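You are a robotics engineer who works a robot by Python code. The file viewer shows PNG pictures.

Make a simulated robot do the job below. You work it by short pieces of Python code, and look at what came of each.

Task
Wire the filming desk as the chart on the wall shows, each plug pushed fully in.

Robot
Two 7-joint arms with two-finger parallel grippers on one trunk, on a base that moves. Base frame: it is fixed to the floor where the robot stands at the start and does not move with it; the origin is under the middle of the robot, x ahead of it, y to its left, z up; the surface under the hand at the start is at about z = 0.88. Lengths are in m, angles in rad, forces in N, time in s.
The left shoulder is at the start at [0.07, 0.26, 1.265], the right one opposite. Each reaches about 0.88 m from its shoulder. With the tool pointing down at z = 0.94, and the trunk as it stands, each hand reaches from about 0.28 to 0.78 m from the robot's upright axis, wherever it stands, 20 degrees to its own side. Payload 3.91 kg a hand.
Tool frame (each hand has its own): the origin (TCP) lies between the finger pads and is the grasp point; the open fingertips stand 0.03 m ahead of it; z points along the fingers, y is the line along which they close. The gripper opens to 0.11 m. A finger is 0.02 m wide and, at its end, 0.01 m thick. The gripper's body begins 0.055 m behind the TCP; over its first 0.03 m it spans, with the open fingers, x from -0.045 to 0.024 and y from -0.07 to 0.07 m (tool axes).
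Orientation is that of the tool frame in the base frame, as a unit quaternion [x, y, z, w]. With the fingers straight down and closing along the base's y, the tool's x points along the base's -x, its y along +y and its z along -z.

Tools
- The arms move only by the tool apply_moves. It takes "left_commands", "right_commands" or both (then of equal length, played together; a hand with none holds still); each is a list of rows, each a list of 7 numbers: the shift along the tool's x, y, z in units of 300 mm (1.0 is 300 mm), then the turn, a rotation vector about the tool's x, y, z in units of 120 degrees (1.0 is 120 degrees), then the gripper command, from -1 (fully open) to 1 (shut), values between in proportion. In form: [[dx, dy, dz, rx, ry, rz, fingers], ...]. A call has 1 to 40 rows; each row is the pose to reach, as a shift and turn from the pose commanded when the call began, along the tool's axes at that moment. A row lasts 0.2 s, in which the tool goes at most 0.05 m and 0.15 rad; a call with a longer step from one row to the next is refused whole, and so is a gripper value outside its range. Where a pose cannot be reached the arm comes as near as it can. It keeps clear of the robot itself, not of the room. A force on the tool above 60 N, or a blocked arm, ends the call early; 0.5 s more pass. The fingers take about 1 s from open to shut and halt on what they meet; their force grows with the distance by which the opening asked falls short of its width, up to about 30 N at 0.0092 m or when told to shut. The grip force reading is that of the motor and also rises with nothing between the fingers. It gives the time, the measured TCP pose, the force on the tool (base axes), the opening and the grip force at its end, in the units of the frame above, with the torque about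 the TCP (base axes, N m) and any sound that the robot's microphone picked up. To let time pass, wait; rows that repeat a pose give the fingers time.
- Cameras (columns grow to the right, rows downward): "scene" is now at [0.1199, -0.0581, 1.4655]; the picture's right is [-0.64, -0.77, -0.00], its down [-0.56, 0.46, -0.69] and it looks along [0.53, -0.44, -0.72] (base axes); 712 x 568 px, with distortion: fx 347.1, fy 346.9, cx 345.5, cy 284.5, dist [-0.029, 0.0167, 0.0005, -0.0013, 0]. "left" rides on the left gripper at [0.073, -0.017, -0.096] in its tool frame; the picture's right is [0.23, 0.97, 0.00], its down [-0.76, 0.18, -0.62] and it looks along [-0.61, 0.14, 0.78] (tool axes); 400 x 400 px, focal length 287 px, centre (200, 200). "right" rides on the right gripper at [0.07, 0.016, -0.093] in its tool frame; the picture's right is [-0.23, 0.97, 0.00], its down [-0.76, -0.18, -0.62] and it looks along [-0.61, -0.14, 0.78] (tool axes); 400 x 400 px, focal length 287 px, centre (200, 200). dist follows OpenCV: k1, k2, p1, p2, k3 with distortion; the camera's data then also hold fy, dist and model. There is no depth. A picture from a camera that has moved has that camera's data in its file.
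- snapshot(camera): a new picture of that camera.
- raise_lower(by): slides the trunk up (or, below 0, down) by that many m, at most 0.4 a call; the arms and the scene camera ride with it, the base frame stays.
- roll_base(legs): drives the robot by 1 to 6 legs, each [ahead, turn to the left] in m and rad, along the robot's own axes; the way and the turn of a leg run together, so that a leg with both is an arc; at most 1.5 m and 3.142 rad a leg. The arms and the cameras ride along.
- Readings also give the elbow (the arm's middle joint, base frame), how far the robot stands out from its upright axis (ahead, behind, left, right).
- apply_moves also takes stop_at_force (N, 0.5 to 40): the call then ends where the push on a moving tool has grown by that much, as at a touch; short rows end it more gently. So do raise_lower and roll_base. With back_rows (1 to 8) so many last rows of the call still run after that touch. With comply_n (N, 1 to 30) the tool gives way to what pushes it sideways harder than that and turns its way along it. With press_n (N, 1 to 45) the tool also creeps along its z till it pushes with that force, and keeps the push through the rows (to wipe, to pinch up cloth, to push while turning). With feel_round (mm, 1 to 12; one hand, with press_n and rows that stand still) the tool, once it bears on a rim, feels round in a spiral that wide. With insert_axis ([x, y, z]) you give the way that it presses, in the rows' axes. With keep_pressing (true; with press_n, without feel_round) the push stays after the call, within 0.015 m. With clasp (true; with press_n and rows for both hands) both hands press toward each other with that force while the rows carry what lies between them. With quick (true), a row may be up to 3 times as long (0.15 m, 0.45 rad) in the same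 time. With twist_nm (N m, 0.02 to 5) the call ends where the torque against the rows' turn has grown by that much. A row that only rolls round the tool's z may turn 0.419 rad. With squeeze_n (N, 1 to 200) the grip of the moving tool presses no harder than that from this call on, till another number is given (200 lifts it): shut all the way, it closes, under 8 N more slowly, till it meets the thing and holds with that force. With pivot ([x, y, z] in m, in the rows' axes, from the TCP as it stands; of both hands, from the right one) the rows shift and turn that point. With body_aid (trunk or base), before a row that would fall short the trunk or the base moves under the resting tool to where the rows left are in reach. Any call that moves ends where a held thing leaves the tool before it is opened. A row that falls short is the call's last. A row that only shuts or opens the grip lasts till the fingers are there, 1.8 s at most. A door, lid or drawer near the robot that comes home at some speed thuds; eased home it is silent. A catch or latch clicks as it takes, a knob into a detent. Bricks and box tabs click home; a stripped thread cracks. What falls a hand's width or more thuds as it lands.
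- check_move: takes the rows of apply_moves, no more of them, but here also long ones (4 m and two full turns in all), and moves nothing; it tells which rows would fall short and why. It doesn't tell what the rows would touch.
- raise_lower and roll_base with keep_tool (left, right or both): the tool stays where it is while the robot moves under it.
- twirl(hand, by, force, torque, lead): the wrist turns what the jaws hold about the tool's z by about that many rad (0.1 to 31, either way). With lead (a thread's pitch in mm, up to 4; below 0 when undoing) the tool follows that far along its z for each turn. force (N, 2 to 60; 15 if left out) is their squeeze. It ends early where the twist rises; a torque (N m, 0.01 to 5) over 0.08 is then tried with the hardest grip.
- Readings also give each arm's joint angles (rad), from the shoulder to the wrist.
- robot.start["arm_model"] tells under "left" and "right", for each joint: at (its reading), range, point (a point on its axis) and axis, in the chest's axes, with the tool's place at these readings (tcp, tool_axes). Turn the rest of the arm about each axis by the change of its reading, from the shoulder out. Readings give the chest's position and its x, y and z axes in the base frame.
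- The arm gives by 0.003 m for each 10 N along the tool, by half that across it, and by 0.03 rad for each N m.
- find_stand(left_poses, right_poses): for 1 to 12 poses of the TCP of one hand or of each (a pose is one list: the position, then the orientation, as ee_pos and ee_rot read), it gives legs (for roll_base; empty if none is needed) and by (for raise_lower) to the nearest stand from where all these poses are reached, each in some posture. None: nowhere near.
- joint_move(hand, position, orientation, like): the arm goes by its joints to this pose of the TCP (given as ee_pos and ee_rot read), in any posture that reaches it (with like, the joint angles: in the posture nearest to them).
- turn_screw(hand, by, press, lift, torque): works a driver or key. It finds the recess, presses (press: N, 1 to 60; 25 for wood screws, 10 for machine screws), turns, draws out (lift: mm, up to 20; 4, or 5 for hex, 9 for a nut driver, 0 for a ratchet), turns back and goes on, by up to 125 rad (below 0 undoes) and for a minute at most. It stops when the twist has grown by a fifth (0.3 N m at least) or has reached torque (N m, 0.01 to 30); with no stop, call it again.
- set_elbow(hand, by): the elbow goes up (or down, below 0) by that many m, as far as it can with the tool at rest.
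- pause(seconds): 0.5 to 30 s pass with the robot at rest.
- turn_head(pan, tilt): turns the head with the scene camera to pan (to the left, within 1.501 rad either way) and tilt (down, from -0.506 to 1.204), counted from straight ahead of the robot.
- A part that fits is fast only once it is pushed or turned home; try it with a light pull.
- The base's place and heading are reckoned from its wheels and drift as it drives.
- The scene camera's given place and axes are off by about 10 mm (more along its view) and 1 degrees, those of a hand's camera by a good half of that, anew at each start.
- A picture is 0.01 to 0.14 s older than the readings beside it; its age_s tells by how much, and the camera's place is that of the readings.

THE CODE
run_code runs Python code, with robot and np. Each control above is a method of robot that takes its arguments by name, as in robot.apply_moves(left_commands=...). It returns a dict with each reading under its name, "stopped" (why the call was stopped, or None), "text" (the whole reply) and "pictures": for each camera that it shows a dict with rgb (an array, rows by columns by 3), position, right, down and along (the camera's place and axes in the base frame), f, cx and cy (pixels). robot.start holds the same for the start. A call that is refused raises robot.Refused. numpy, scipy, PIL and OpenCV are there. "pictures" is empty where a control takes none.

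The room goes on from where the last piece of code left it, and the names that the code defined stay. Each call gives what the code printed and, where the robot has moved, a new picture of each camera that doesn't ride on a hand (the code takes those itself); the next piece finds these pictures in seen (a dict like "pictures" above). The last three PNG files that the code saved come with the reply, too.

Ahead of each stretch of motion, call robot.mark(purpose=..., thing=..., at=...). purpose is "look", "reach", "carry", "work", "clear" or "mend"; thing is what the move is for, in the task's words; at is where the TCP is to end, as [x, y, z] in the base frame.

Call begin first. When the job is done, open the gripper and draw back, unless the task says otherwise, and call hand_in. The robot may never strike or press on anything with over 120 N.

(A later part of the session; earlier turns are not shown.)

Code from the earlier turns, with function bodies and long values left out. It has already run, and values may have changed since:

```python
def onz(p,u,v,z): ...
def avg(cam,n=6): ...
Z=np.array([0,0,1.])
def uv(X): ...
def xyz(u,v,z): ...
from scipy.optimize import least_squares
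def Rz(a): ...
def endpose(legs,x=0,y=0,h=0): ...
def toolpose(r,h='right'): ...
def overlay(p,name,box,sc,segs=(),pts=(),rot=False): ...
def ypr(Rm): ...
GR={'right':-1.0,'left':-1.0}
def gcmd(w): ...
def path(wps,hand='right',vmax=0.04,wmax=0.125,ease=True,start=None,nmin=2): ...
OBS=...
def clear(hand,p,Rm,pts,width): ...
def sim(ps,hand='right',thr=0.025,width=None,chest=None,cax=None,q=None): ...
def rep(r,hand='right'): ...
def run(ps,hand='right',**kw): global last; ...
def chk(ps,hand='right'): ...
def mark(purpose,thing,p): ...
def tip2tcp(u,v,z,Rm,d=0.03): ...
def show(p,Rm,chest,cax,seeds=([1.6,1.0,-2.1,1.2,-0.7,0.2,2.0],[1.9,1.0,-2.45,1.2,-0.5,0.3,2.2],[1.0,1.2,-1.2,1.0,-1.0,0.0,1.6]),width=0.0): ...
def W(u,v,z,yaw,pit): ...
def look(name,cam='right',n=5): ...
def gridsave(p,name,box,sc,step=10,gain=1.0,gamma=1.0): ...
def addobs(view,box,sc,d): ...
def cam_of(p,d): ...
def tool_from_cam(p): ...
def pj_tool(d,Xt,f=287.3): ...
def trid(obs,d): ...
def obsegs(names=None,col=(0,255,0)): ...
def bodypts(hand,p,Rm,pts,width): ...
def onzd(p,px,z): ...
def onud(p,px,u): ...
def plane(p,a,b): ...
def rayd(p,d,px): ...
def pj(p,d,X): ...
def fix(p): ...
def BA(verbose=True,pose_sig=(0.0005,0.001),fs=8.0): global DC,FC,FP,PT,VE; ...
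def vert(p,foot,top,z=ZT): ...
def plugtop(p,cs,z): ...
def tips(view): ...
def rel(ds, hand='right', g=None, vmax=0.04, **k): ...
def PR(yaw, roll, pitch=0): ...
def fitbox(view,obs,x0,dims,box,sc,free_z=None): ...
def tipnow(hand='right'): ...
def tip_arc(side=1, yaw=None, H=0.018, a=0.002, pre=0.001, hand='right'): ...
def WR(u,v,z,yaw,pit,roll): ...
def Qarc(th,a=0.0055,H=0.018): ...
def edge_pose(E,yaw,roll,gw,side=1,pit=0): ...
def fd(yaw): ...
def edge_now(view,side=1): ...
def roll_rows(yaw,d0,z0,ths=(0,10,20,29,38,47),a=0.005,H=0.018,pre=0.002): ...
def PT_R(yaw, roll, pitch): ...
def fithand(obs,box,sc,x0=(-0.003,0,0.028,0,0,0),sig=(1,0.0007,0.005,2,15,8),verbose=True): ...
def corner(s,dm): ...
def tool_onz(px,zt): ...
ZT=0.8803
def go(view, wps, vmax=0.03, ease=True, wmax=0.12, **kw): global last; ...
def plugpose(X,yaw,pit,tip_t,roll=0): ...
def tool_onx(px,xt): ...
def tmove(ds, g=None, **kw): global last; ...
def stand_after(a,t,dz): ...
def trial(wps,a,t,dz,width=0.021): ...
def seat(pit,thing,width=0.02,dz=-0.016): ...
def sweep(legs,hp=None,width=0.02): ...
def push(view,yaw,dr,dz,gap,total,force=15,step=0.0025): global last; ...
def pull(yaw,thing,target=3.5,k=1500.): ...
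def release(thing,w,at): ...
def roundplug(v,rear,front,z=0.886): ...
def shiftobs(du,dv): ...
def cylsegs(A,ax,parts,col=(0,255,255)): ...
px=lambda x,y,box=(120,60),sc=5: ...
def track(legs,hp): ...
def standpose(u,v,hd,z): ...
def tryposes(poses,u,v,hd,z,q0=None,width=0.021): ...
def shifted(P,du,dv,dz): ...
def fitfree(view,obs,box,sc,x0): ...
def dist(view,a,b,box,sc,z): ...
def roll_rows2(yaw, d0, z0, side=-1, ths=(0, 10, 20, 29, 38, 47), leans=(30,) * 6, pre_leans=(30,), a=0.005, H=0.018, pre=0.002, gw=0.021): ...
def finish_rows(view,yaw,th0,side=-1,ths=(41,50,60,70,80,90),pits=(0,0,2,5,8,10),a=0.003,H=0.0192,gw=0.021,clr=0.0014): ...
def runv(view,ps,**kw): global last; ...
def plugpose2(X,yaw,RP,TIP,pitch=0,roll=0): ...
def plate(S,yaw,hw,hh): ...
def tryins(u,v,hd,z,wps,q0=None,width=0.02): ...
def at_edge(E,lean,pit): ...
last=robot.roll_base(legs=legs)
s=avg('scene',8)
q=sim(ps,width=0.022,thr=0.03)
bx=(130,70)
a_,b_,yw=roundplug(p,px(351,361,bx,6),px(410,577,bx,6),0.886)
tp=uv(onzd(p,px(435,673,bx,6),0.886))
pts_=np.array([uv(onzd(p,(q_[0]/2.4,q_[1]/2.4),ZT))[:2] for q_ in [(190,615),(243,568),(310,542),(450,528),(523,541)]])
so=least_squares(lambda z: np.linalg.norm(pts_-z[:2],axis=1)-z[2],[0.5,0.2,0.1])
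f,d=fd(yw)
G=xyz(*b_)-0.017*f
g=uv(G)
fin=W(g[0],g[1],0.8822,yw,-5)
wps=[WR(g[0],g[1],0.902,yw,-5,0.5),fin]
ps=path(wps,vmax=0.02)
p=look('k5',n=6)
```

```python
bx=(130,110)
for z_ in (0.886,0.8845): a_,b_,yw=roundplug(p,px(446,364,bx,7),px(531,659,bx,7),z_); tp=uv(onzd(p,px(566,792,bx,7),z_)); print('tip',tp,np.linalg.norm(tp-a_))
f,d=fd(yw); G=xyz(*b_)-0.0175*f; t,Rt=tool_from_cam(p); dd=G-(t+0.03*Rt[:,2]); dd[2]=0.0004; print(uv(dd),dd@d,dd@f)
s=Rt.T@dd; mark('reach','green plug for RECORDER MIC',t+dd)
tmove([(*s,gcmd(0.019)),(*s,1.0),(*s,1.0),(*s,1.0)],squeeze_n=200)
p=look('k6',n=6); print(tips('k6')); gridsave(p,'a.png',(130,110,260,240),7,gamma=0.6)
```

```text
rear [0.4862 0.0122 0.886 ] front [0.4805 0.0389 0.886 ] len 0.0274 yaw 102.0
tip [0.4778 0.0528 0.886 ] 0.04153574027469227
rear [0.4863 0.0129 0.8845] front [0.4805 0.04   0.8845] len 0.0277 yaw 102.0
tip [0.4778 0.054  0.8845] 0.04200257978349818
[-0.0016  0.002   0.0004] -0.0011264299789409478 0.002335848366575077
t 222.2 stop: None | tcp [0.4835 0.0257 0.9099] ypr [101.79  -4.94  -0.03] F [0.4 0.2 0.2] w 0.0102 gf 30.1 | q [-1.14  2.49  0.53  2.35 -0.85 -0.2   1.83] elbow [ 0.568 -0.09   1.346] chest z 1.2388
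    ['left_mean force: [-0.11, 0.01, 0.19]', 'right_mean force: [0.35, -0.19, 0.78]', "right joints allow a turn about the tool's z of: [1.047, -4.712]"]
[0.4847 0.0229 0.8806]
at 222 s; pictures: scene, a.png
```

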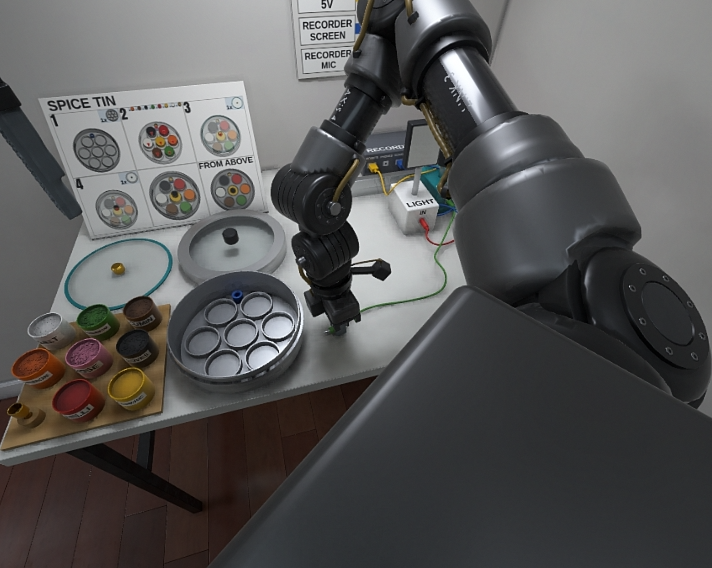

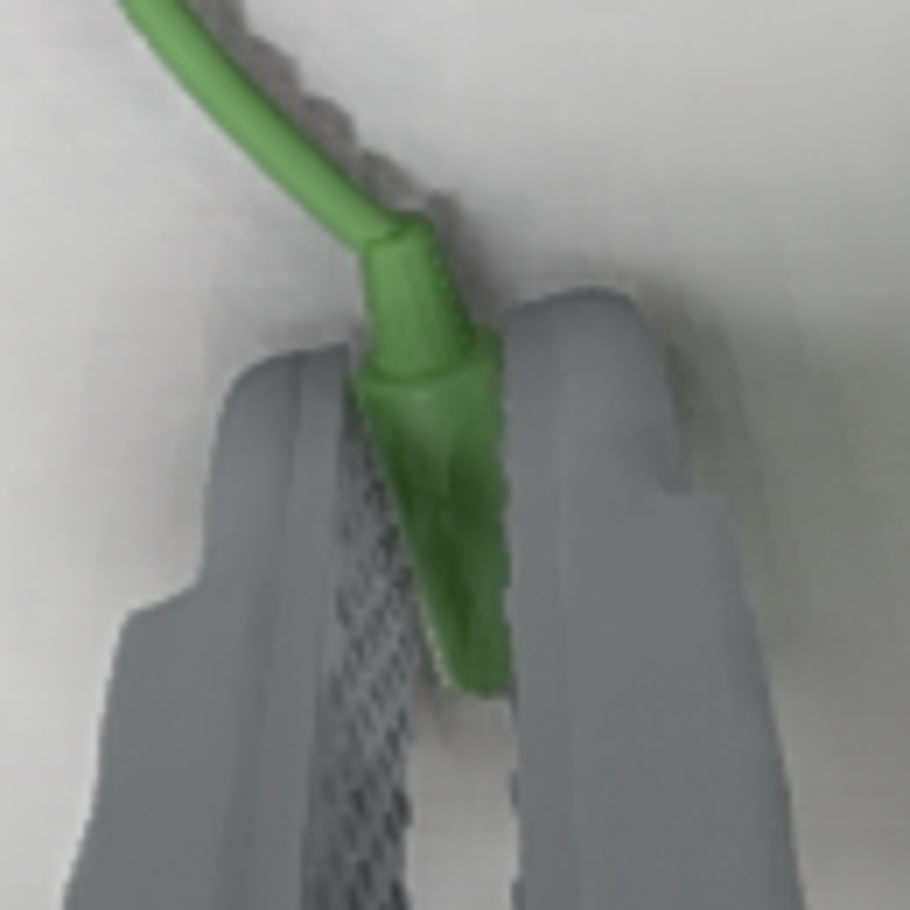

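```python
t,Rt=tool_from_cam(p); yw,PIT,_=ypr(Rt); f,d=fd(yw)
rear=onzd(p,px(430,356,bx,7),0.8852); TIP=Rt.T@(rear+0.0415*f-t); RP=Rt.T@PR(yw,0,0); print(uv(rear),TIP,PIT)
c=np.array(last['chest position']); A=np.array(last['chest axes']).T; h=np.arctan2(A[1,0],A[0,0])
def startfor(legs,endp):
    x_,y_,h2=endpose(legs,c[0],c[1],h); T=Rz(h-h2); return (c+T@(endp[0]-np.array([x_,y_,c[2]])),T@endp[1])
S=xyz(0.974,-0.3215,0.919); f,d=fd(-0.8)
for legs in ([[0.10,-0.42],[0.27,0.06]],[[0.12,-0.40],[0.25,0.03]],[[0.08,-0.40],[0.29,0.04]]):
    hp=startfor(legs,W(0.94,-0.352,1.13,-1,-5)); print(legs,np.round(uv(hp[0]),3),ypr(hp[1])); track(legs,hp); c2,A2,q2,st=sweep(legs,hp,width=0.011)
    ps=path([plugpose2(S+Z*0.12,-0.8,RP,TIP,pitch=-8,roll=-5),plugpose2(S-0.004*f+Z*0.04,-0.8,RP,TIP,pitch=-10,roll=-8),plugpose2(S-0.004*f,-0.8,RP,TIP,pitch=-10,roll=-8),plugpose2(S+0.006*f,-0.8,RP,TIP,roll=-8),plugpose2(S+0.015*f,-0.8,RP,TIP,roll=-8)],start=st); sim(ps,width=0.011,chest=c2,cax=A2,q=q2,thr=0.03)
```

```text
[0.4864 0.0142 0.8852] [-0.0322  0.0001  0.0226] -4.89
[[0.1, -0.42], [0.27, 0.06]] [ 0.741 -0.205  1.16 ] [19.63 -5.    0.  ]
[[0.718, -0.289], [0.686, -0.367], [0.642, -0.443], [0.741, -0.415], [0.839, -0.385], [0.94, -0.352]]
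axis [0.354 0.193 1.239] head 13.9 tips [ 0.94  -0.352  1.13 ] [-1. -5.  0.] {'fing-lightpanel': 0.002, 'fing-mic': 0.025}
sim rows 9 err 0.0002 q [-1.08  2.2   0.38  1.32 -1.02  0.38  2.14] elbow [ 0.768 -0.281  1.323] {'cam-mic': (0.022, 7), 'fing-rail': (0.019, 6), 'fing-rec': (0.003, 8)}
[[0.12, -0.4], [0.25, 0.03]] [ 0.748 -0.202  1.16 ] [20.2 -5.   0. ]
[[0.734, -0.279], [0.712, -0.352], [0.679, -0.424], [0.765, -0.401], [0.852, -0.377], [0.94, -0.352]]
axis [0.353 0.198 1.239] head 13.4 tips [ 0.94  -0.352  1.13 ] [-1. -5.  0.] {'fing-lightpanel': 0.002, 'fing-mic': 0.024}
sim rows 9 err 0.0002 q [-1.09  2.23  0.35  1.29 -0.99  0.42  2.14] elbow [ 0.768 -0.272  1.324] {'cam-mic': (0.022, 7), 'fing-rail': (0.019, 6), 'fing-rec': (0.003, 8)}
[[0.08, -0.4], [0.29, 0.04]] [ 0.741 -0.205  1.16 ] [19.63 -5.    0.  ]
[[0.715, -0.288], [0.681, -0.365], [0.635, -0.439], [0.736, -0.412], [0.837, -0.383], [0.94, -0.352]]
axis [0.355 0.193 1.239] head 13.9 tips [ 0.94  -0.352  1.13 ] [-1. -5.  0.] {'fing-lightpanel': 0.003, 'fing-mic': 0.024}
sim rows 9 err 0.0002 q [-1.08  2.2   0.38  1.32 -1.02  0.38  2.14] elbow [ 0.768 -0.281  1.323] {'cam-mic': (0.022, 7), 'fing-rail': (0.019, 6), 'fing-rec': (0.003, 8)}
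at 222 s; pictures: none, as the robot has not moved
```

```python
legs=[[0.08,-0.43],[0.29,0.08]]
hp=startfor(legs,W(0.885,-0.368,1.13,-1,-5)); print(np.round(uv(hp[0]),3),ypr(hp[1])); track(legs,hp); c2,A2,q2,st=sweep(legs,hp,width=0.011)
ps=path([W(0.495,0.005,0.93,98,-5),W(0.55,-0.09,1.04,66,-5),W(0.63,-0.19,1.115,34,-5),hp],vmax=0.045); sim(ps,width=0.011,thr=0.04)
mark('carry','green plug to RECORDER MIC',hp[0]); run(ps)
track(legs,toolpose(last)); c2,A2,q2,st=sweep(legs,width=0.011)
p=look('k7'); gridsave(p,'a.png',(0,0,400,400),2.4,gamma=0.8)
```

```text
[ 0.69  -0.243  1.16 ] [19.05 -5.    0.  ]
[[0.655, -0.325], [0.611, -0.4], [0.555, -0.47], [0.665, -0.439], [0.774, -0.406], [0.885, -0.368]]
axis [0.356 0.189 1.239] head 14.5 tips [ 0.885 -0.368  1.13 ] [-1. -5.  0.] {'fing-mic': 0.024}
sim rows 14 err 0.0002 q [-0.36  2.2   0.03  1.34 -1.43  0.68  1.75] elbow [ 0.466 -0.268  1.437] {'flange-tin': (0.028, 0), 'body-tin': (0.008, 0), 'fing-tin': (0.026, 0), 'fing-table': (0.024, 0)}
t 225.5 stop: None | tcp [ 0.6921 -0.2423  1.1605] ypr [19.24 -4.83 -0.14] F [-0.6  1.1  0. ] w 0.0102 gf 30.1 | q [-0.35  2.28 -0.13  1.38 -1.25  0.77  1.83] elbow [ 0.459 -0.252  1.456] chest z 1.2379
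    ["right joints allow a turn about the tool's z of: [1.222, -5.236]"]
[[0.657, -0.324], [0.614, -0.399], [0.559, -0.47], [0.668, -0.439], [0.777, -0.405], [0.888, -0.368]]
axis [0.356 0.188 1.238] head 14.5 tips [ 0.888 -0.368  1.131] [-0.81 -4.83 -0.14] {'fing-mic': 0.025}
at 226 s; pictures: scene, a.png
```

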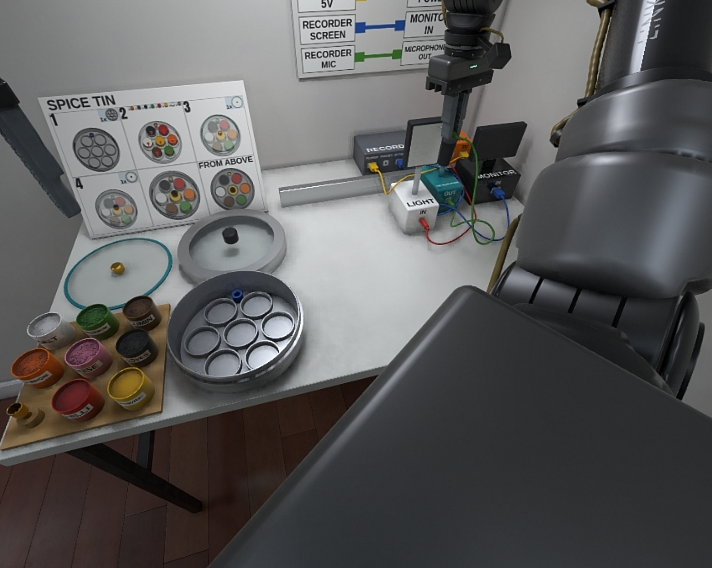

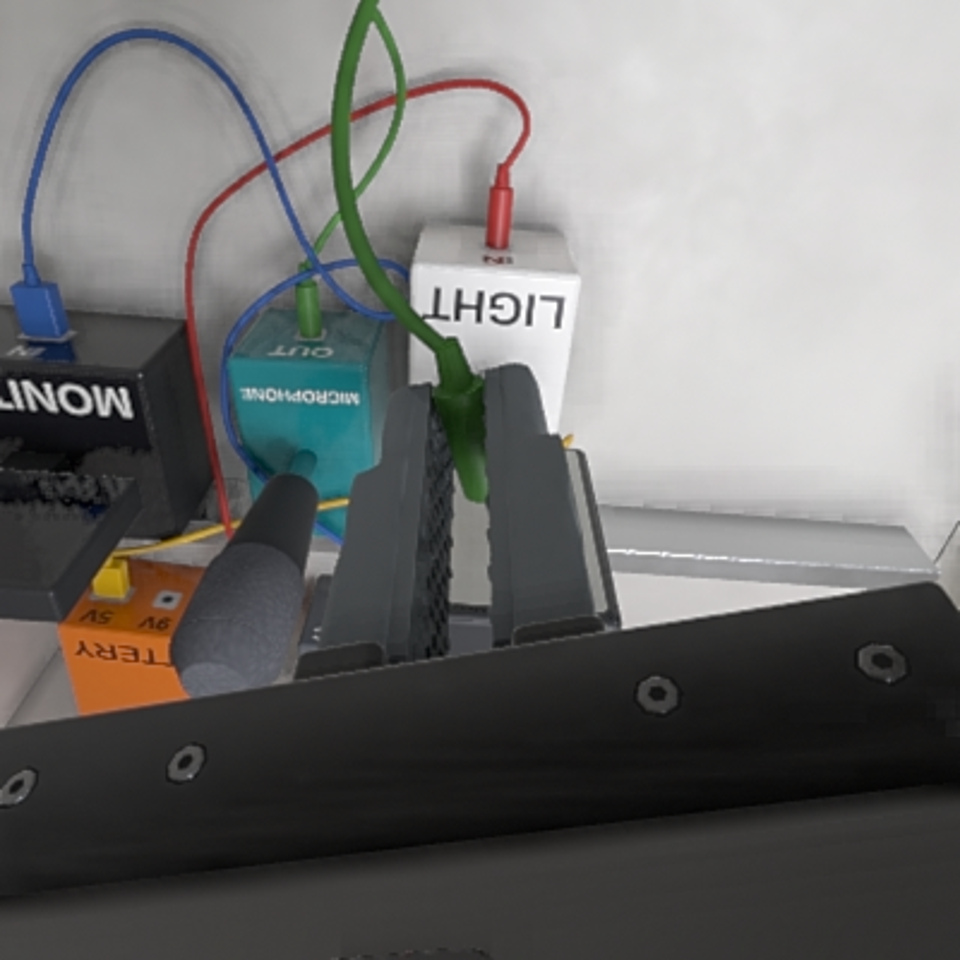

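```python
mark('carry','green plug to RECORDER MIC',st[0])
last=robot.roll_base(legs=legs); rep(last); print(uv(np.array(last['chest position'])))
p=look('k8',n=8); print(tips('k8')); gridsave(p,'a.png',(0,0,400,400),2.4,gamma=0.8)
s=avg('scene',6); gridsave(s,'b.png',(360,120,530,310),5)
```

```text
t 229.7 stop: None | tcp [ 0.8868 -0.3709  1.1618] ypr [-1.01 -4.88  0.15] F [-0.4 -0.7 -0.8] w 0.0103 gf 29.9 | q [-0.35  2.28 -0.13  1.38 -1.25  0.78  1.82] elbow [ 0.666 -0.296  1.458] chest z 1.237
[0.3547 0.1889 1.237 ]
[ 0.8833 -0.3695  1.1306]
at 230 s; pictures: scene, a.png, b.png
```

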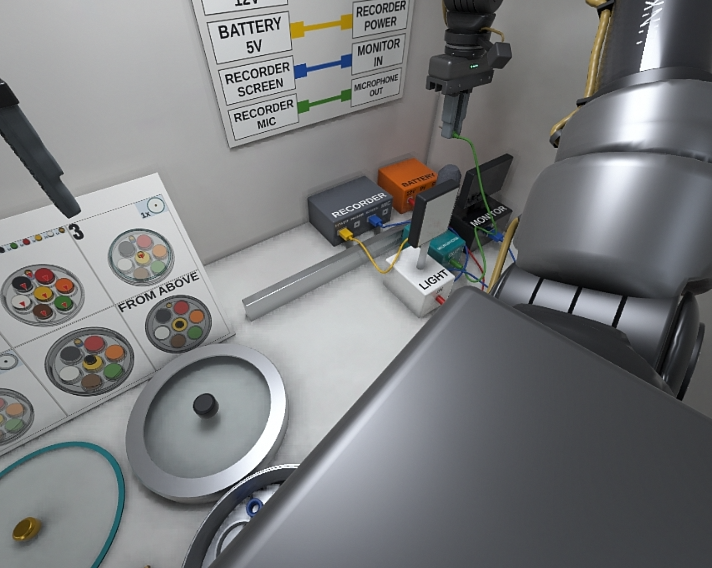

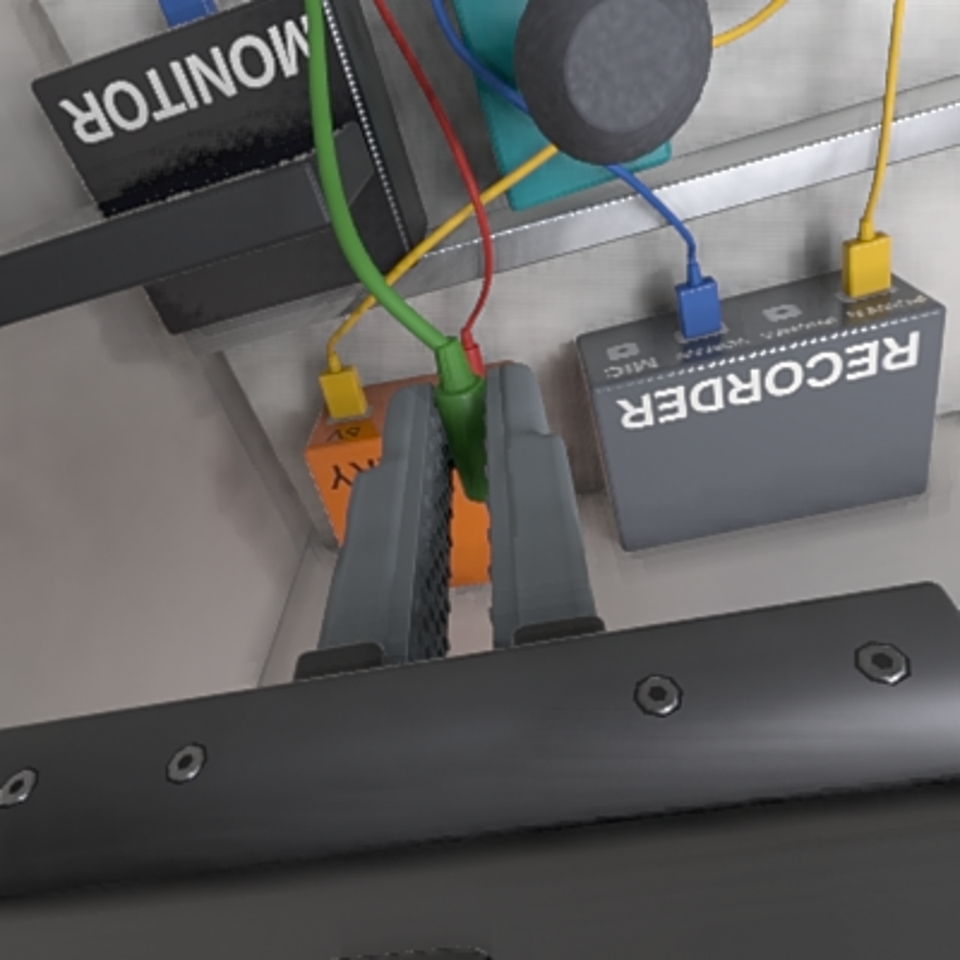

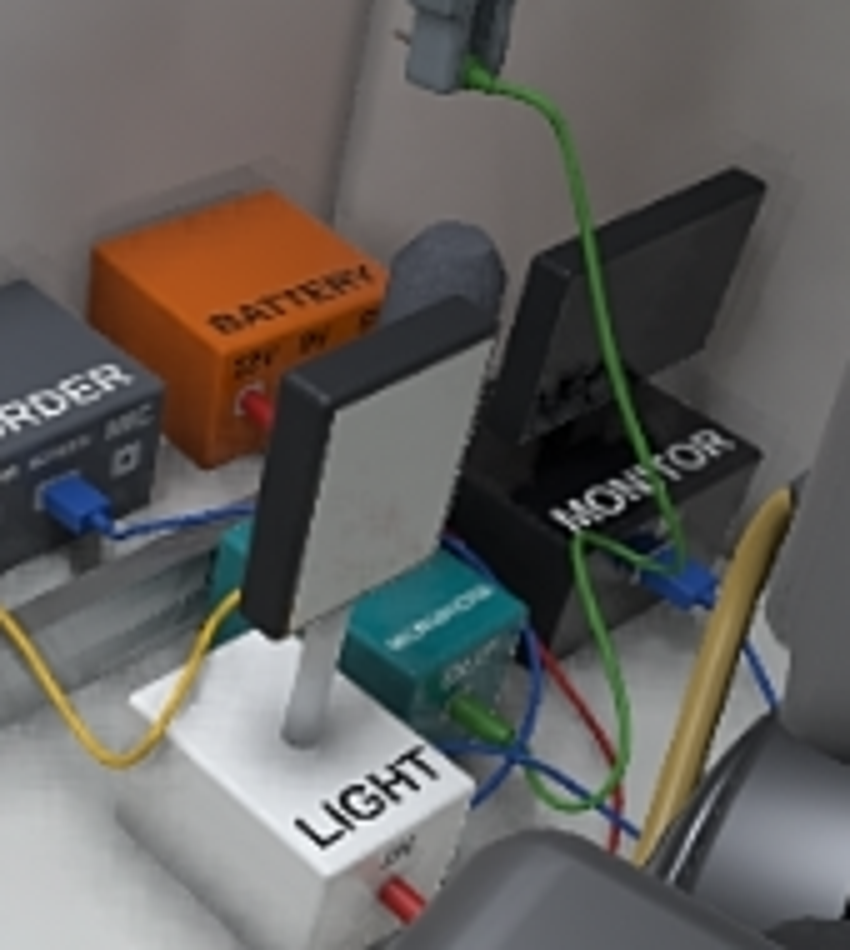

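```python
gridsave(p,'a.png',(230,100,400,170),5.5,gamma=0.8)
for n,q_,z in [('MIC',(623,351),0.919),('PH',(782,312),0.919),('recTR',(592,388),0.953),('recTL',(946,308),0.953),('footR',(576,338),ZT),('mictop',(615,65),1.11),('rail',(700,213),0.928),('rail',(480,272),0.928)]:
    print(n,uv(onzd(p,(q_[0]/2.4,q_[1]/2.4),z)))
S=onzd(p,(623/2.4,351/2.4),0.919); YW=-0.8; f,d=fd(YW)
wps=[plugpose2(S-0.004*f+Z*0.205+0.035*d,YW,RP,TIP,pitch=-2,roll=0),plugpose2(S-0.002*f+Z*0.12+0.006*d,YW,RP,TIP,pitch=-8,roll=-4),plugpose2(S-0.005*f+Z*0.045,YW,RP,TIP,pitch=-11,roll=-6),plugpose2(S-0.005*f+Z*0.003,YW,RP,TIP,pitch=-11,roll=-6)]
ps=path(wps,vmax=0.035); sim(ps,width=0.011,thr=0.035)
```

```text
MIC [ 0.9773 -0.3128  0.919 ]
PH [ 0.9763 -0.2287  0.919 ]
recTR [ 0.9774 -0.3342  0.953 ]
recTL [ 0.9778 -0.1652  0.953 ]
footR [ 0.9802 -0.3351  0.8803]
mictop [ 0.8259 -0.3242  1.11  ]
rail [ 0.9123 -0.2684  0.928 ]
rail [ 0.9131 -0.3766  0.928 ]
sim rows 9 err 0.0003 q [-1.12  2.35  0.21  1.22 -1.    0.69  2.11] elbow [ 0.8   -0.24   1.329] {'fing-rail': (0.02, 8), 'fing-rec': (0.014, 8)}
at 230 s; pictures: a.png
```

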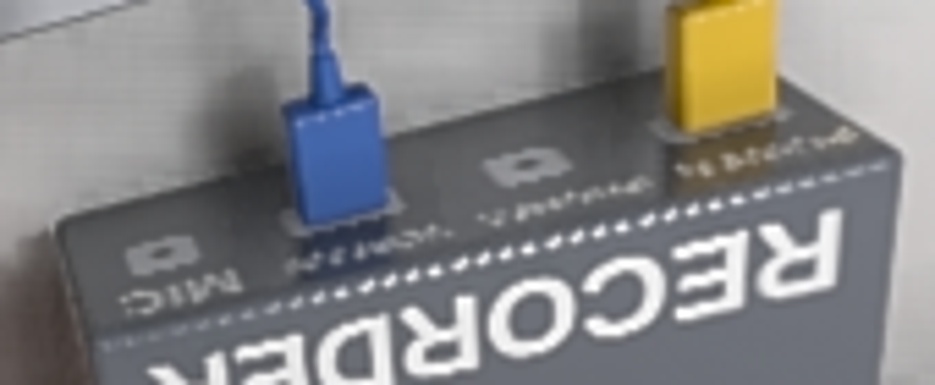

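```python
shiftobs(0.003,0.006); OBS['mic']=((0.803,-0.347,0.95),(0.848,-0.301,1.112))
S=xyz(0.9772,-0.3128,0.919); YW=0.2; f,d=fd(YW)
wps=[plugpose2(S-0.012*f+Z*0.205+0.035*d,YW,RP,TIP,pitch=-2,roll=0),plugpose2(S-0.002*f+Z*0.12+0.006*d,YW,RP,TIP,pitch=-7,roll=-3),plugpose2(S-0.005*f+Z*0.045,YW,RP,TIP,pitch=-9,roll=-4),plugpose2(S-0.005*f+Z*0.003,YW,RP,TIP,pitch=-9,roll=-4)]
ps=path(wps,vmax=0.035); sim(ps,width=0.011,thr=0.035); chk(ps)
mark('carry','green plug to RECORDER MIC',wps[-1][0]); go('k8',wps,vmax=0.035)
p=look('k9',n=8); t,Rt=tool_from_cam(p); print(uv(t+Rt@TIP),ypr(Rt)); gridsave(p,'a.png',(0,0,400,400),2.4,gamma=0.7); gridsave(p,'b.png',(150,130,250,240),9,gamma=0.6)
```

```text
sim rows 9 err 0.0003 q [-1.08  2.31  0.21  1.25 -0.97  0.66  2.11] elbow [ 0.79  -0.253  1.332] {'cam-mic': (0.023, 7), 'fing-rail': (0.016, 8), 'fing-rec': (0.018, 8)}
every row is in reach
t 232.3 stop: None | tcp [ 0.9468 -0.3118  0.9531] ypr [  0.75 -13.55  -3.83] F [ 0.7 -0.3  0.7] w 0.0103 gf 30.2 | q [-1.08  2.3   0.22  1.25 -0.98  0.66  2.1 ] elbow [ 0.787 -0.256  1.33 ] chest z 1.237
    ["right joints allow a turn about the tool's z of: [1.047, -5.585]"]
[ 0.9725 -0.313   0.9229] [  0.76 -13.72  -3.93]
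at 232 s; pictures: scene, a.png, b.png
```

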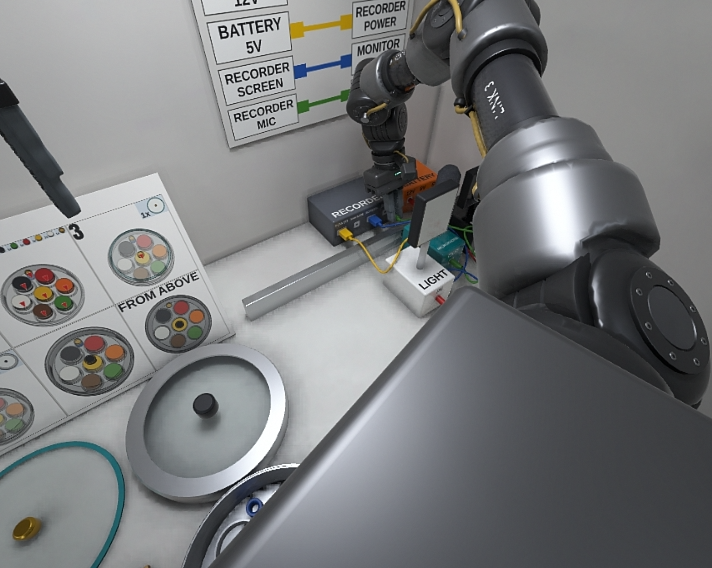

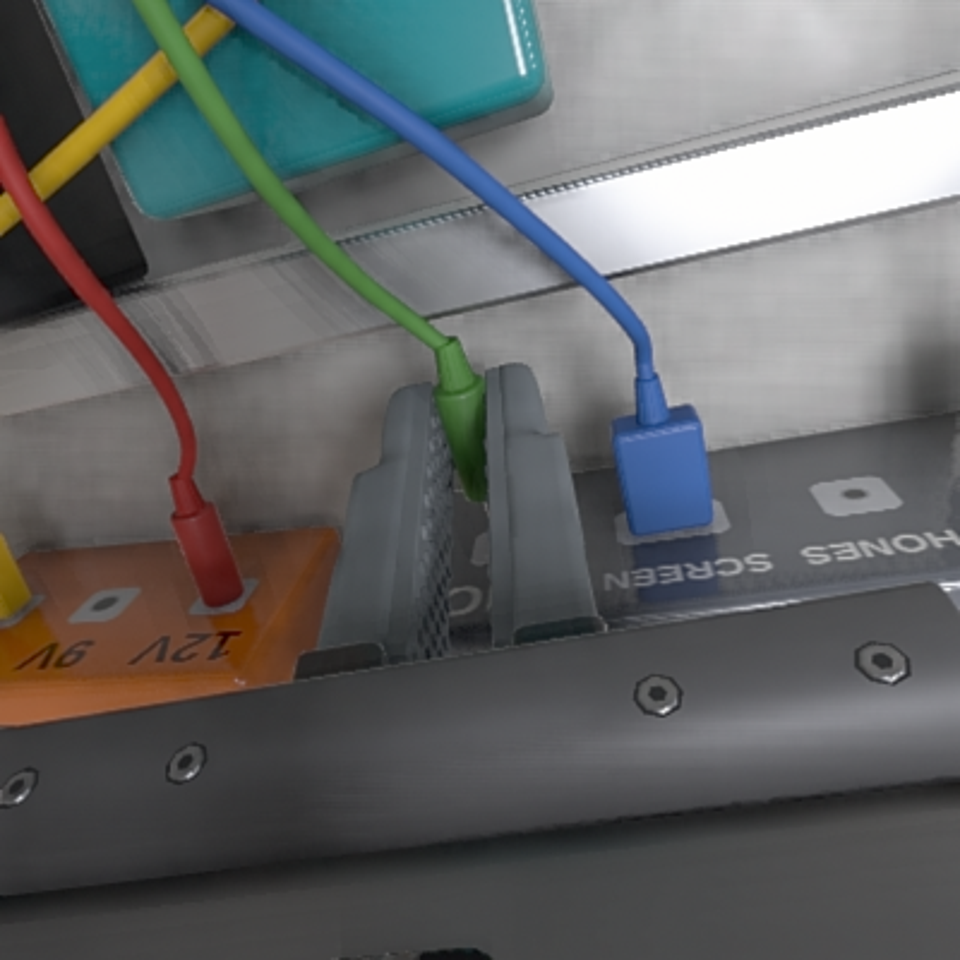

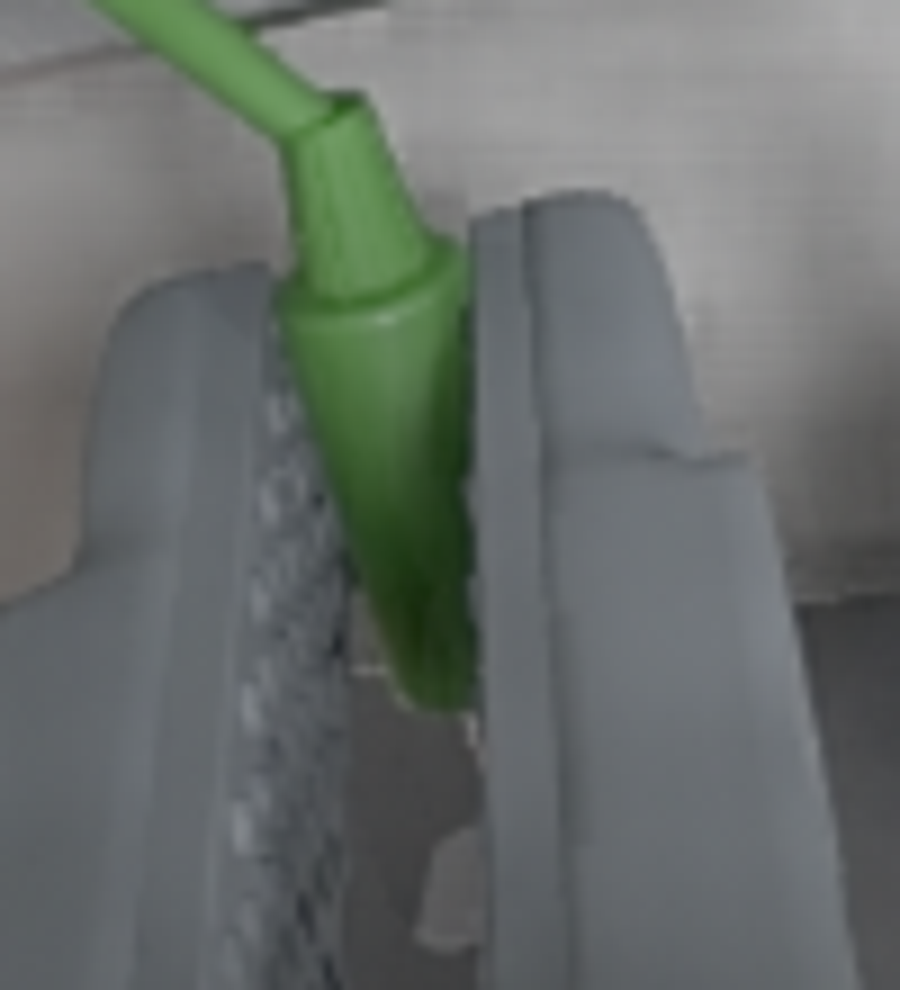

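```python
ft=np.array([uv(onzd(p,(q_[0]/2.4,q_[1]/2.4),ZT)) for q_ in [(455,492),(577,474),(712,452),(950,412)]]); print(ft); k_=np.polyfit(ft[:,1],ft[:,0],1); print('yaw',-np.degrees(k_[0]),'foot u at MIC',np.polyval(k_,-0.313))
print('PH',uv(onzd(p,(856/2.4,495/2.4),0.919)))
for uu in (0.976,0.977,0.978): print(uu,[np.round(uv(onud(p,px(*q_,(150,130),9),uu)),4) for q_ in [(438,836),(408,957)]],'PH',uv(onud(p,(856/2.4,495/2.4),uu)))
print('rear px now',px(377,276,(150,130),9),'at grip',px(430,356,(130,110),7)); print('tip',uv(t+Rt@TIP),uv(toolpose(last)[0]+toolpose(last)[1]@TIP))
overlay(fix(p),'a.png',(175,195,235,255),15,segs=plate(S,0.2,0.008,0.008),pts=[(S,'red'),(t+Rt@TIP,'yellow')])
```

```text
[[ 0.98   -0.3332  0.8803]
 [ 0.9802 -0.2946  0.8803]
 [ 0.9797 -0.2549  0.8803]
 [ 0.9786 -0.1917  0.8803]]
yaw 0.6132828560861868 foot u at MIC 0.9801311807046276
PH [ 0.9779 -0.2292  0.919 ]
0.976 [array([ 0.976 , -0.3209,  0.9164]), array([ 0.976 , -0.3211,  0.9316])] PH [ 0.976  -0.2303  0.9222]
0.977 [array([ 0.977 , -0.3213,  0.9147]), array([ 0.977 , -0.3215,  0.93  ])] PH [ 0.977  -0.2297  0.9206]
0.978 [array([ 0.978 , -0.3218,  0.9129]), array([ 0.978 , -0.322 ,  0.9284])] PH [ 0.978  -0.2291  0.9189]
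rear px now (191.88888888888889, 160.66666666666666) at grip (191.42857142857144, 160.85714285714286)
tip [ 0.9725 -0.313   0.9229] [ 0.9728 -0.3133  0.9236]
at 232 s; pictures: a.png
```

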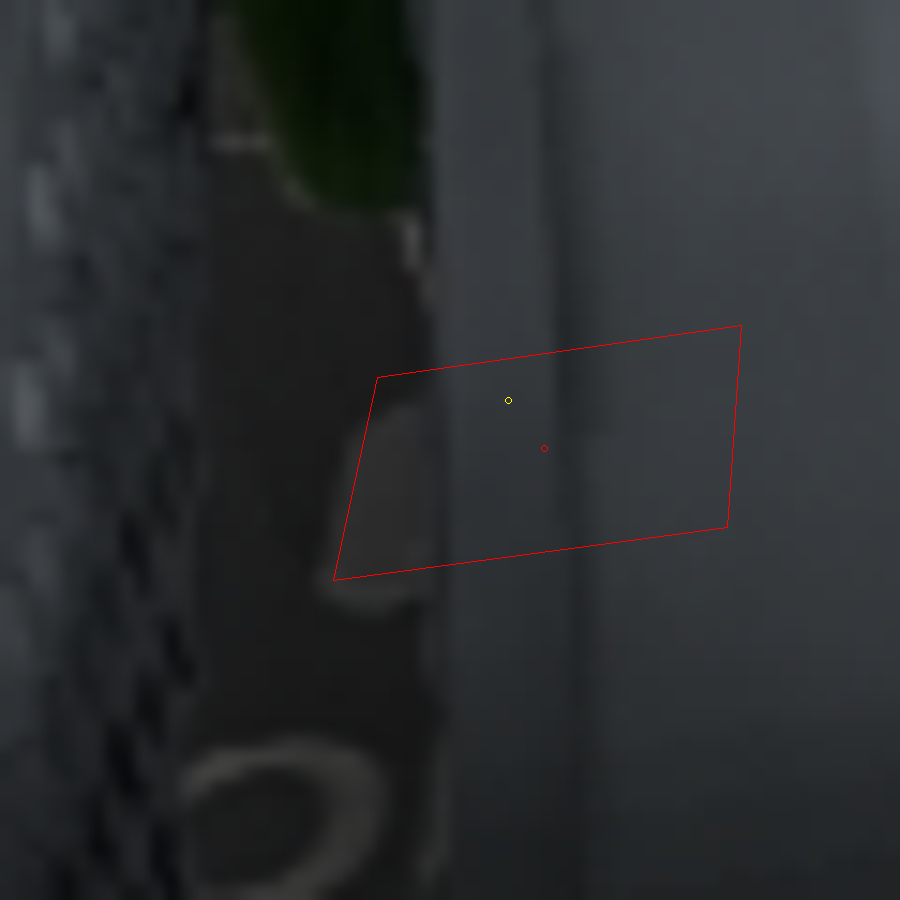

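```python
S=xyz(0.9787,-0.314,0.9192); YW=0.5; f,d=fd(YW)
ps=[plugpose2(S+f*s_+Z*dz_,YW,RP,TIP,pitch=pt_,roll=-4)+(GR['right'],) for s_,pt_,dz_ in [(-0.004,-6,0.001),(-0.0018,-3,0),(0.0005,-1,0)]+[(s_,0,0) for s_ in np.arange(0.003,0.0235,0.0025)]]
sim(ps,width=0.011,thr=0.03)
mark('work','green plug into RECORDER MIC',ps[-5][0])
runv('k9',ps,stop_at_force=15)
p=look('l0'); t,Rt=tool_from_cam(p); e=S-(t+Rt@TIP); print('gap',e@f,'right',e@d,'up',e[2]); gridsave(p,'a.png',(0,60,400,300),2.4,gamma=0.7)
```

```text
sim rows 12 err 0.0001 q [-1.06  2.24  0.27  1.29 -0.89  0.51  2.15] elbow [ 0.777 -0.272  1.329] {'cam-mic': (0.01, 3), 'fing-rail': (0.019, 0), 'fing-rec': (-0.006, 11)}
t 235.1 stop: None | tcp [ 0.9655 -0.3155  0.945 ] ypr [ 0.36 -5.6  -4.27] F [-10.1  -3.1   0.5] w 0.0103 gf 29.9 | q [-1.06  2.24  0.26  1.28 -0.9   0.52  2.15] elbow [ 0.775 -0.27   1.33 ] chest z 1.2385
    ["right joints allow a turn about the tool's z of: [0.873, -5.585]", 'heard: snap']
gap -0.017390576442469146 right -0.0026712420619259057 up 0.000362233224618147
at 235 s; pictures: scene, a.png
```

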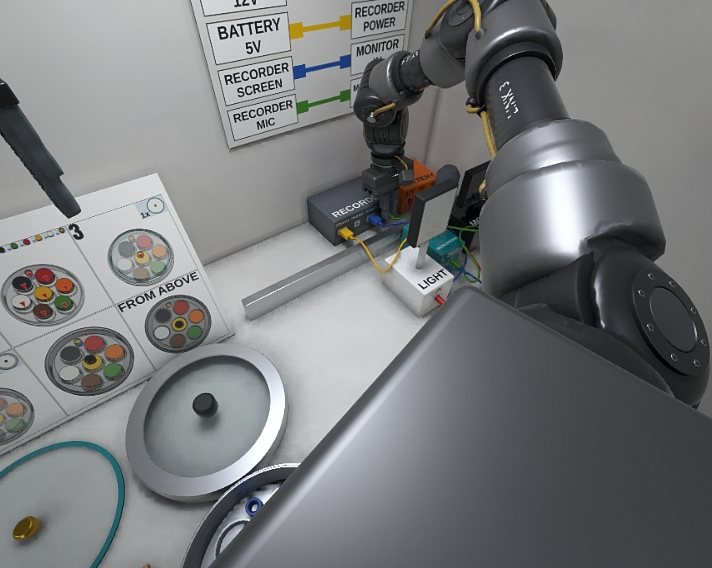

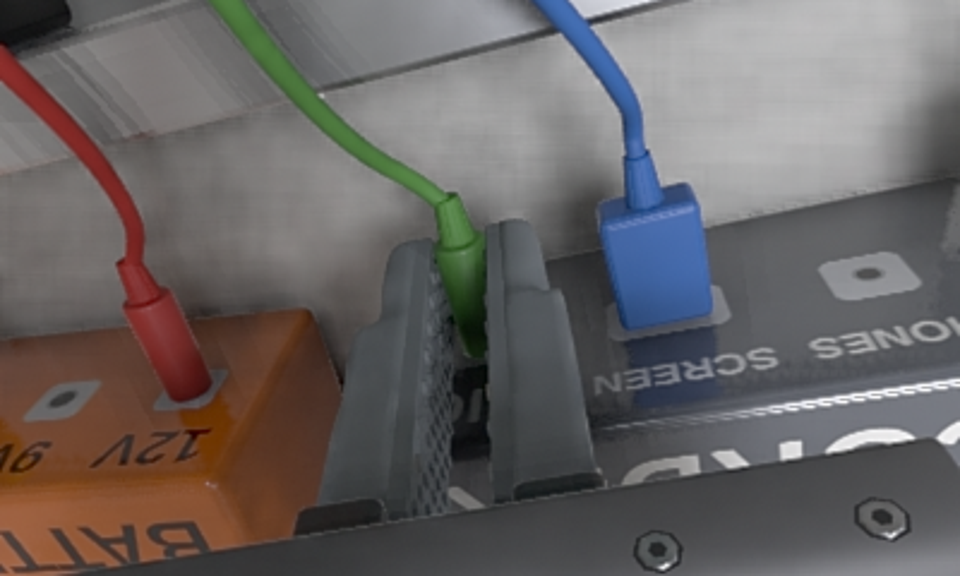

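```python
pull(0.5,'green plug in RECORDER MIC',target=3.3,k=1550.)
p=look('l1'); t,Rt=tool_from_cam(p); e=S-(t+Rt@TIP); print('gap',e@f,'right',e@d,'up',e[2]); gridsave(p,'a.png',(0,60,400,300),2.4,gamma=0.7)
```

```text
t 236.0 stop: None | tcp [ 0.9653 -0.3156  0.9447] ypr [ 0.66 -4.59 -4.13] F [ 2.3 -3.3  0.3] w 0.0103 gf 29.4 | q [-1.04  2.22  0.26  1.31 -0.9   0.49  2.15] elbow [ 0.775 -0.279  1.332] chest z 1.2382
    ['left_mean force: [-0.32, -0.2, -0.45]', 'right_mean force: [0.48, -3.42, 1.16]', "right joints allow a turn about the tool's z of: [0.873, -5.585]"]
mean pull 1.3
gap -0.01776107226620315 right -0.0021756471471424963 up 0.0015893104085331622
at 236 s; pictures: scene, a.png
```

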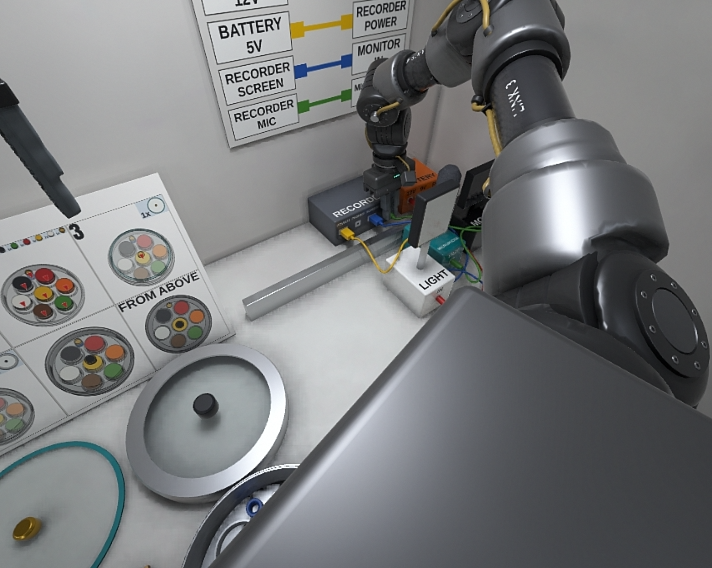

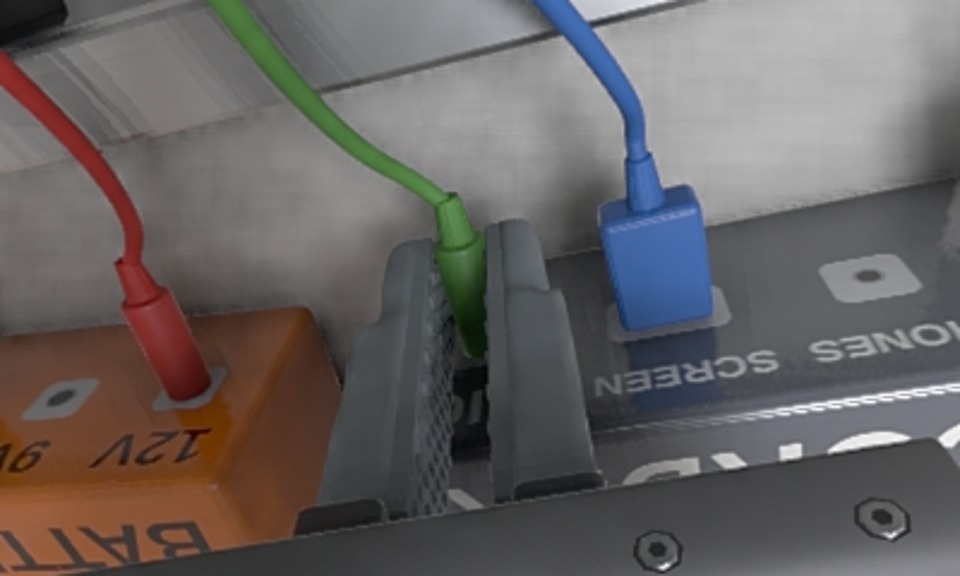

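```python
pull(0.5,'green plug in RECORDER MIC',target=4.0,k=1400.)
p=look('l2'); t,Rt=tool_from_cam(p); e=S-(t+Rt@TIP); print('gap',e@f,'right',e@d,'up',e[2]); gridsave(p,'a.png',(0,60,400,300),2.4,gamma=0.7)
tp=uv(t+0.03*Rt[:,2]); print(tp)
wps=[WR(tp[0]-0.001,tp[1],0.965,0.5,-5,-4)+(gcmd(0.02),),WR(tp[0]-0.002,tp[1]+0.003,1.06,2,-5,-3)+(gcmd(0.04),),W(0.935,-0.30,1.165,8,0)+(-1.0,)]
ps=path(wps,vmax=0.045); sim(ps,thr=0.035)
legs=[[-0.30,0.08]]; track(legs,ps[-1][:2]); sweep(legs,ps[-1][:2],0.11);
```

```text
t 236.9 stop: None | tcp [ 0.9657 -0.3161  0.9444] ypr [ 0.54 -4.47 -4.12] F [ 5.  -1.5 -0.5] w 0.0103 gf 30.0 | q [-1.03  2.22  0.26  1.32 -0.9   0.48  2.15] elbow [ 0.769 -0.279  1.333] chest z 1.2382
    ['left_mean force: [-0.38, 0.34, 0.41]', 'right_mean force: [4.72, -3.18, 0.48]', "right joints allow a turn about the tool's z of: [0.873, -5.585]"]
mean pull 5.3
gap -0.01703242905116912 right -0.001093112975295753 up 0.0006184568631006915
[ 0.9631 -0.3158  0.9137]
sim rows 7 err 0.0001 q [-0.4   2.35  0.08  1.41 -1.25  0.76  1.85] elbow [ 0.682 -0.273  1.472] {'cam-mic': (0.021, 0), 'fing-rec': (0.004, 0)}
[[0.852, -0.31], [0.769, -0.323], [0.685, -0.338]]
axis [0.069 0.103 1.238] head 18.9 tips [ 0.685 -0.338  1.165] [12.58  0.    0.  ] {'fing-lightpanel': 0.038}
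at 237 s; pictures: scene, a.png
```

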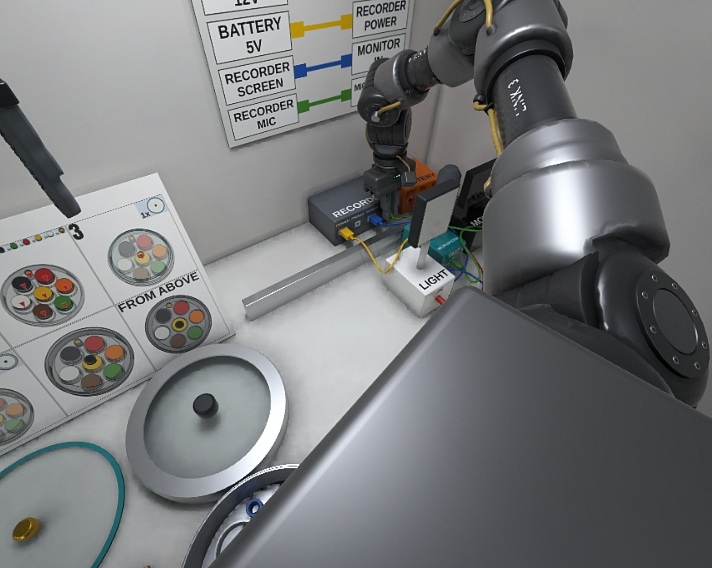

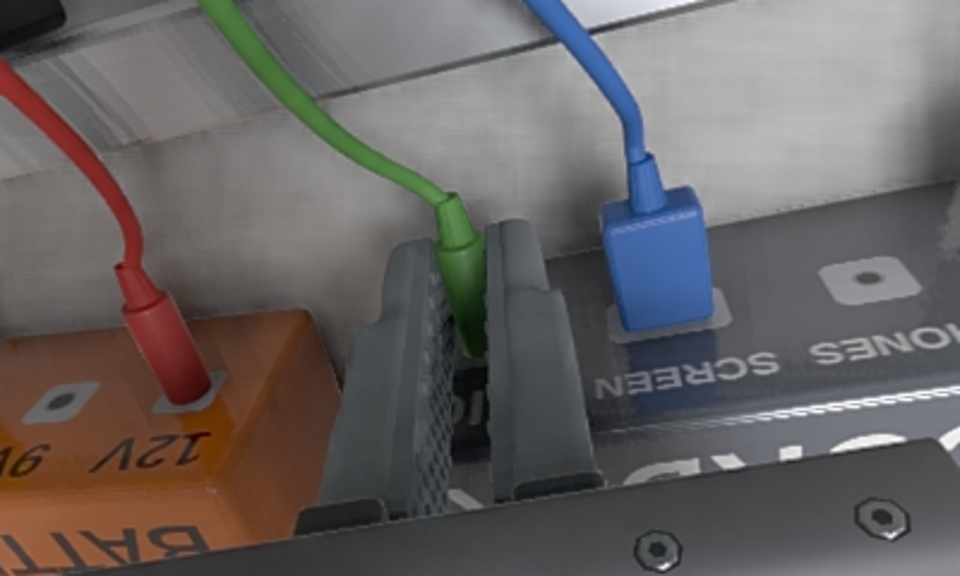

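```python
release('green plug in RECORDER MIC',0.02,wps[-1][0])
ps=path(wps,vmax=0.045); sim(ps,thr=0.03); run(ps)
p=look('l3',n=8); gridsave(p,'a.png',(0,0,400,400),2.4,gamma=0.8); gridsave(p,'b.png',(20,20,330,150),3.2,gamma=0.8)
c2,A2,q2,st=sweep(legs,width=0.11)
```

```text
t 237.8 stop: None | tcp [ 0.9658 -0.3141  0.9449] ypr [ 0.67 -4.93 -4.17] F [ 0.3 -0.   0.9] w 0.0194 gf 0.0 | q [-1.04  2.23  0.26  1.31 -0.9   0.49  2.15] elbow [ 0.772 -0.277  1.333] chest z 1.2382
    ["right joints allow a turn about the tool's z of: [0.873, -5.585]"]
sim rows 7 err 0.0001 q [-0.4   2.35  0.08  1.41 -1.25  0.77  1.85] elbow [ 0.682 -0.272  1.472] {'cam-mic': (0.022, 0), 'fing-rec': (0.004, 0)}
t 239.7 stop: None | tcp [ 0.9364 -0.302   1.1964] ypr [7.76 0.11 0.01] F [0.9 0.2 0.2] w 0.1098 gf 0.0 | q [-0.4   2.35  0.08  1.4  -1.26  0.77  1.84] elbow [ 0.682 -0.273  1.471] chest z 1.2382
    ["right joints allow a turn about the tool's z of: [1.222, -5.061]"]
axis [0.068 0.103 1.238] head 18.8 tips [ 0.686 -0.339  1.166] [12.35  0.11  0.01] {'fing-lightpanel': 0.039}
at 240 s; pictures: scene, a.png, b.png
```

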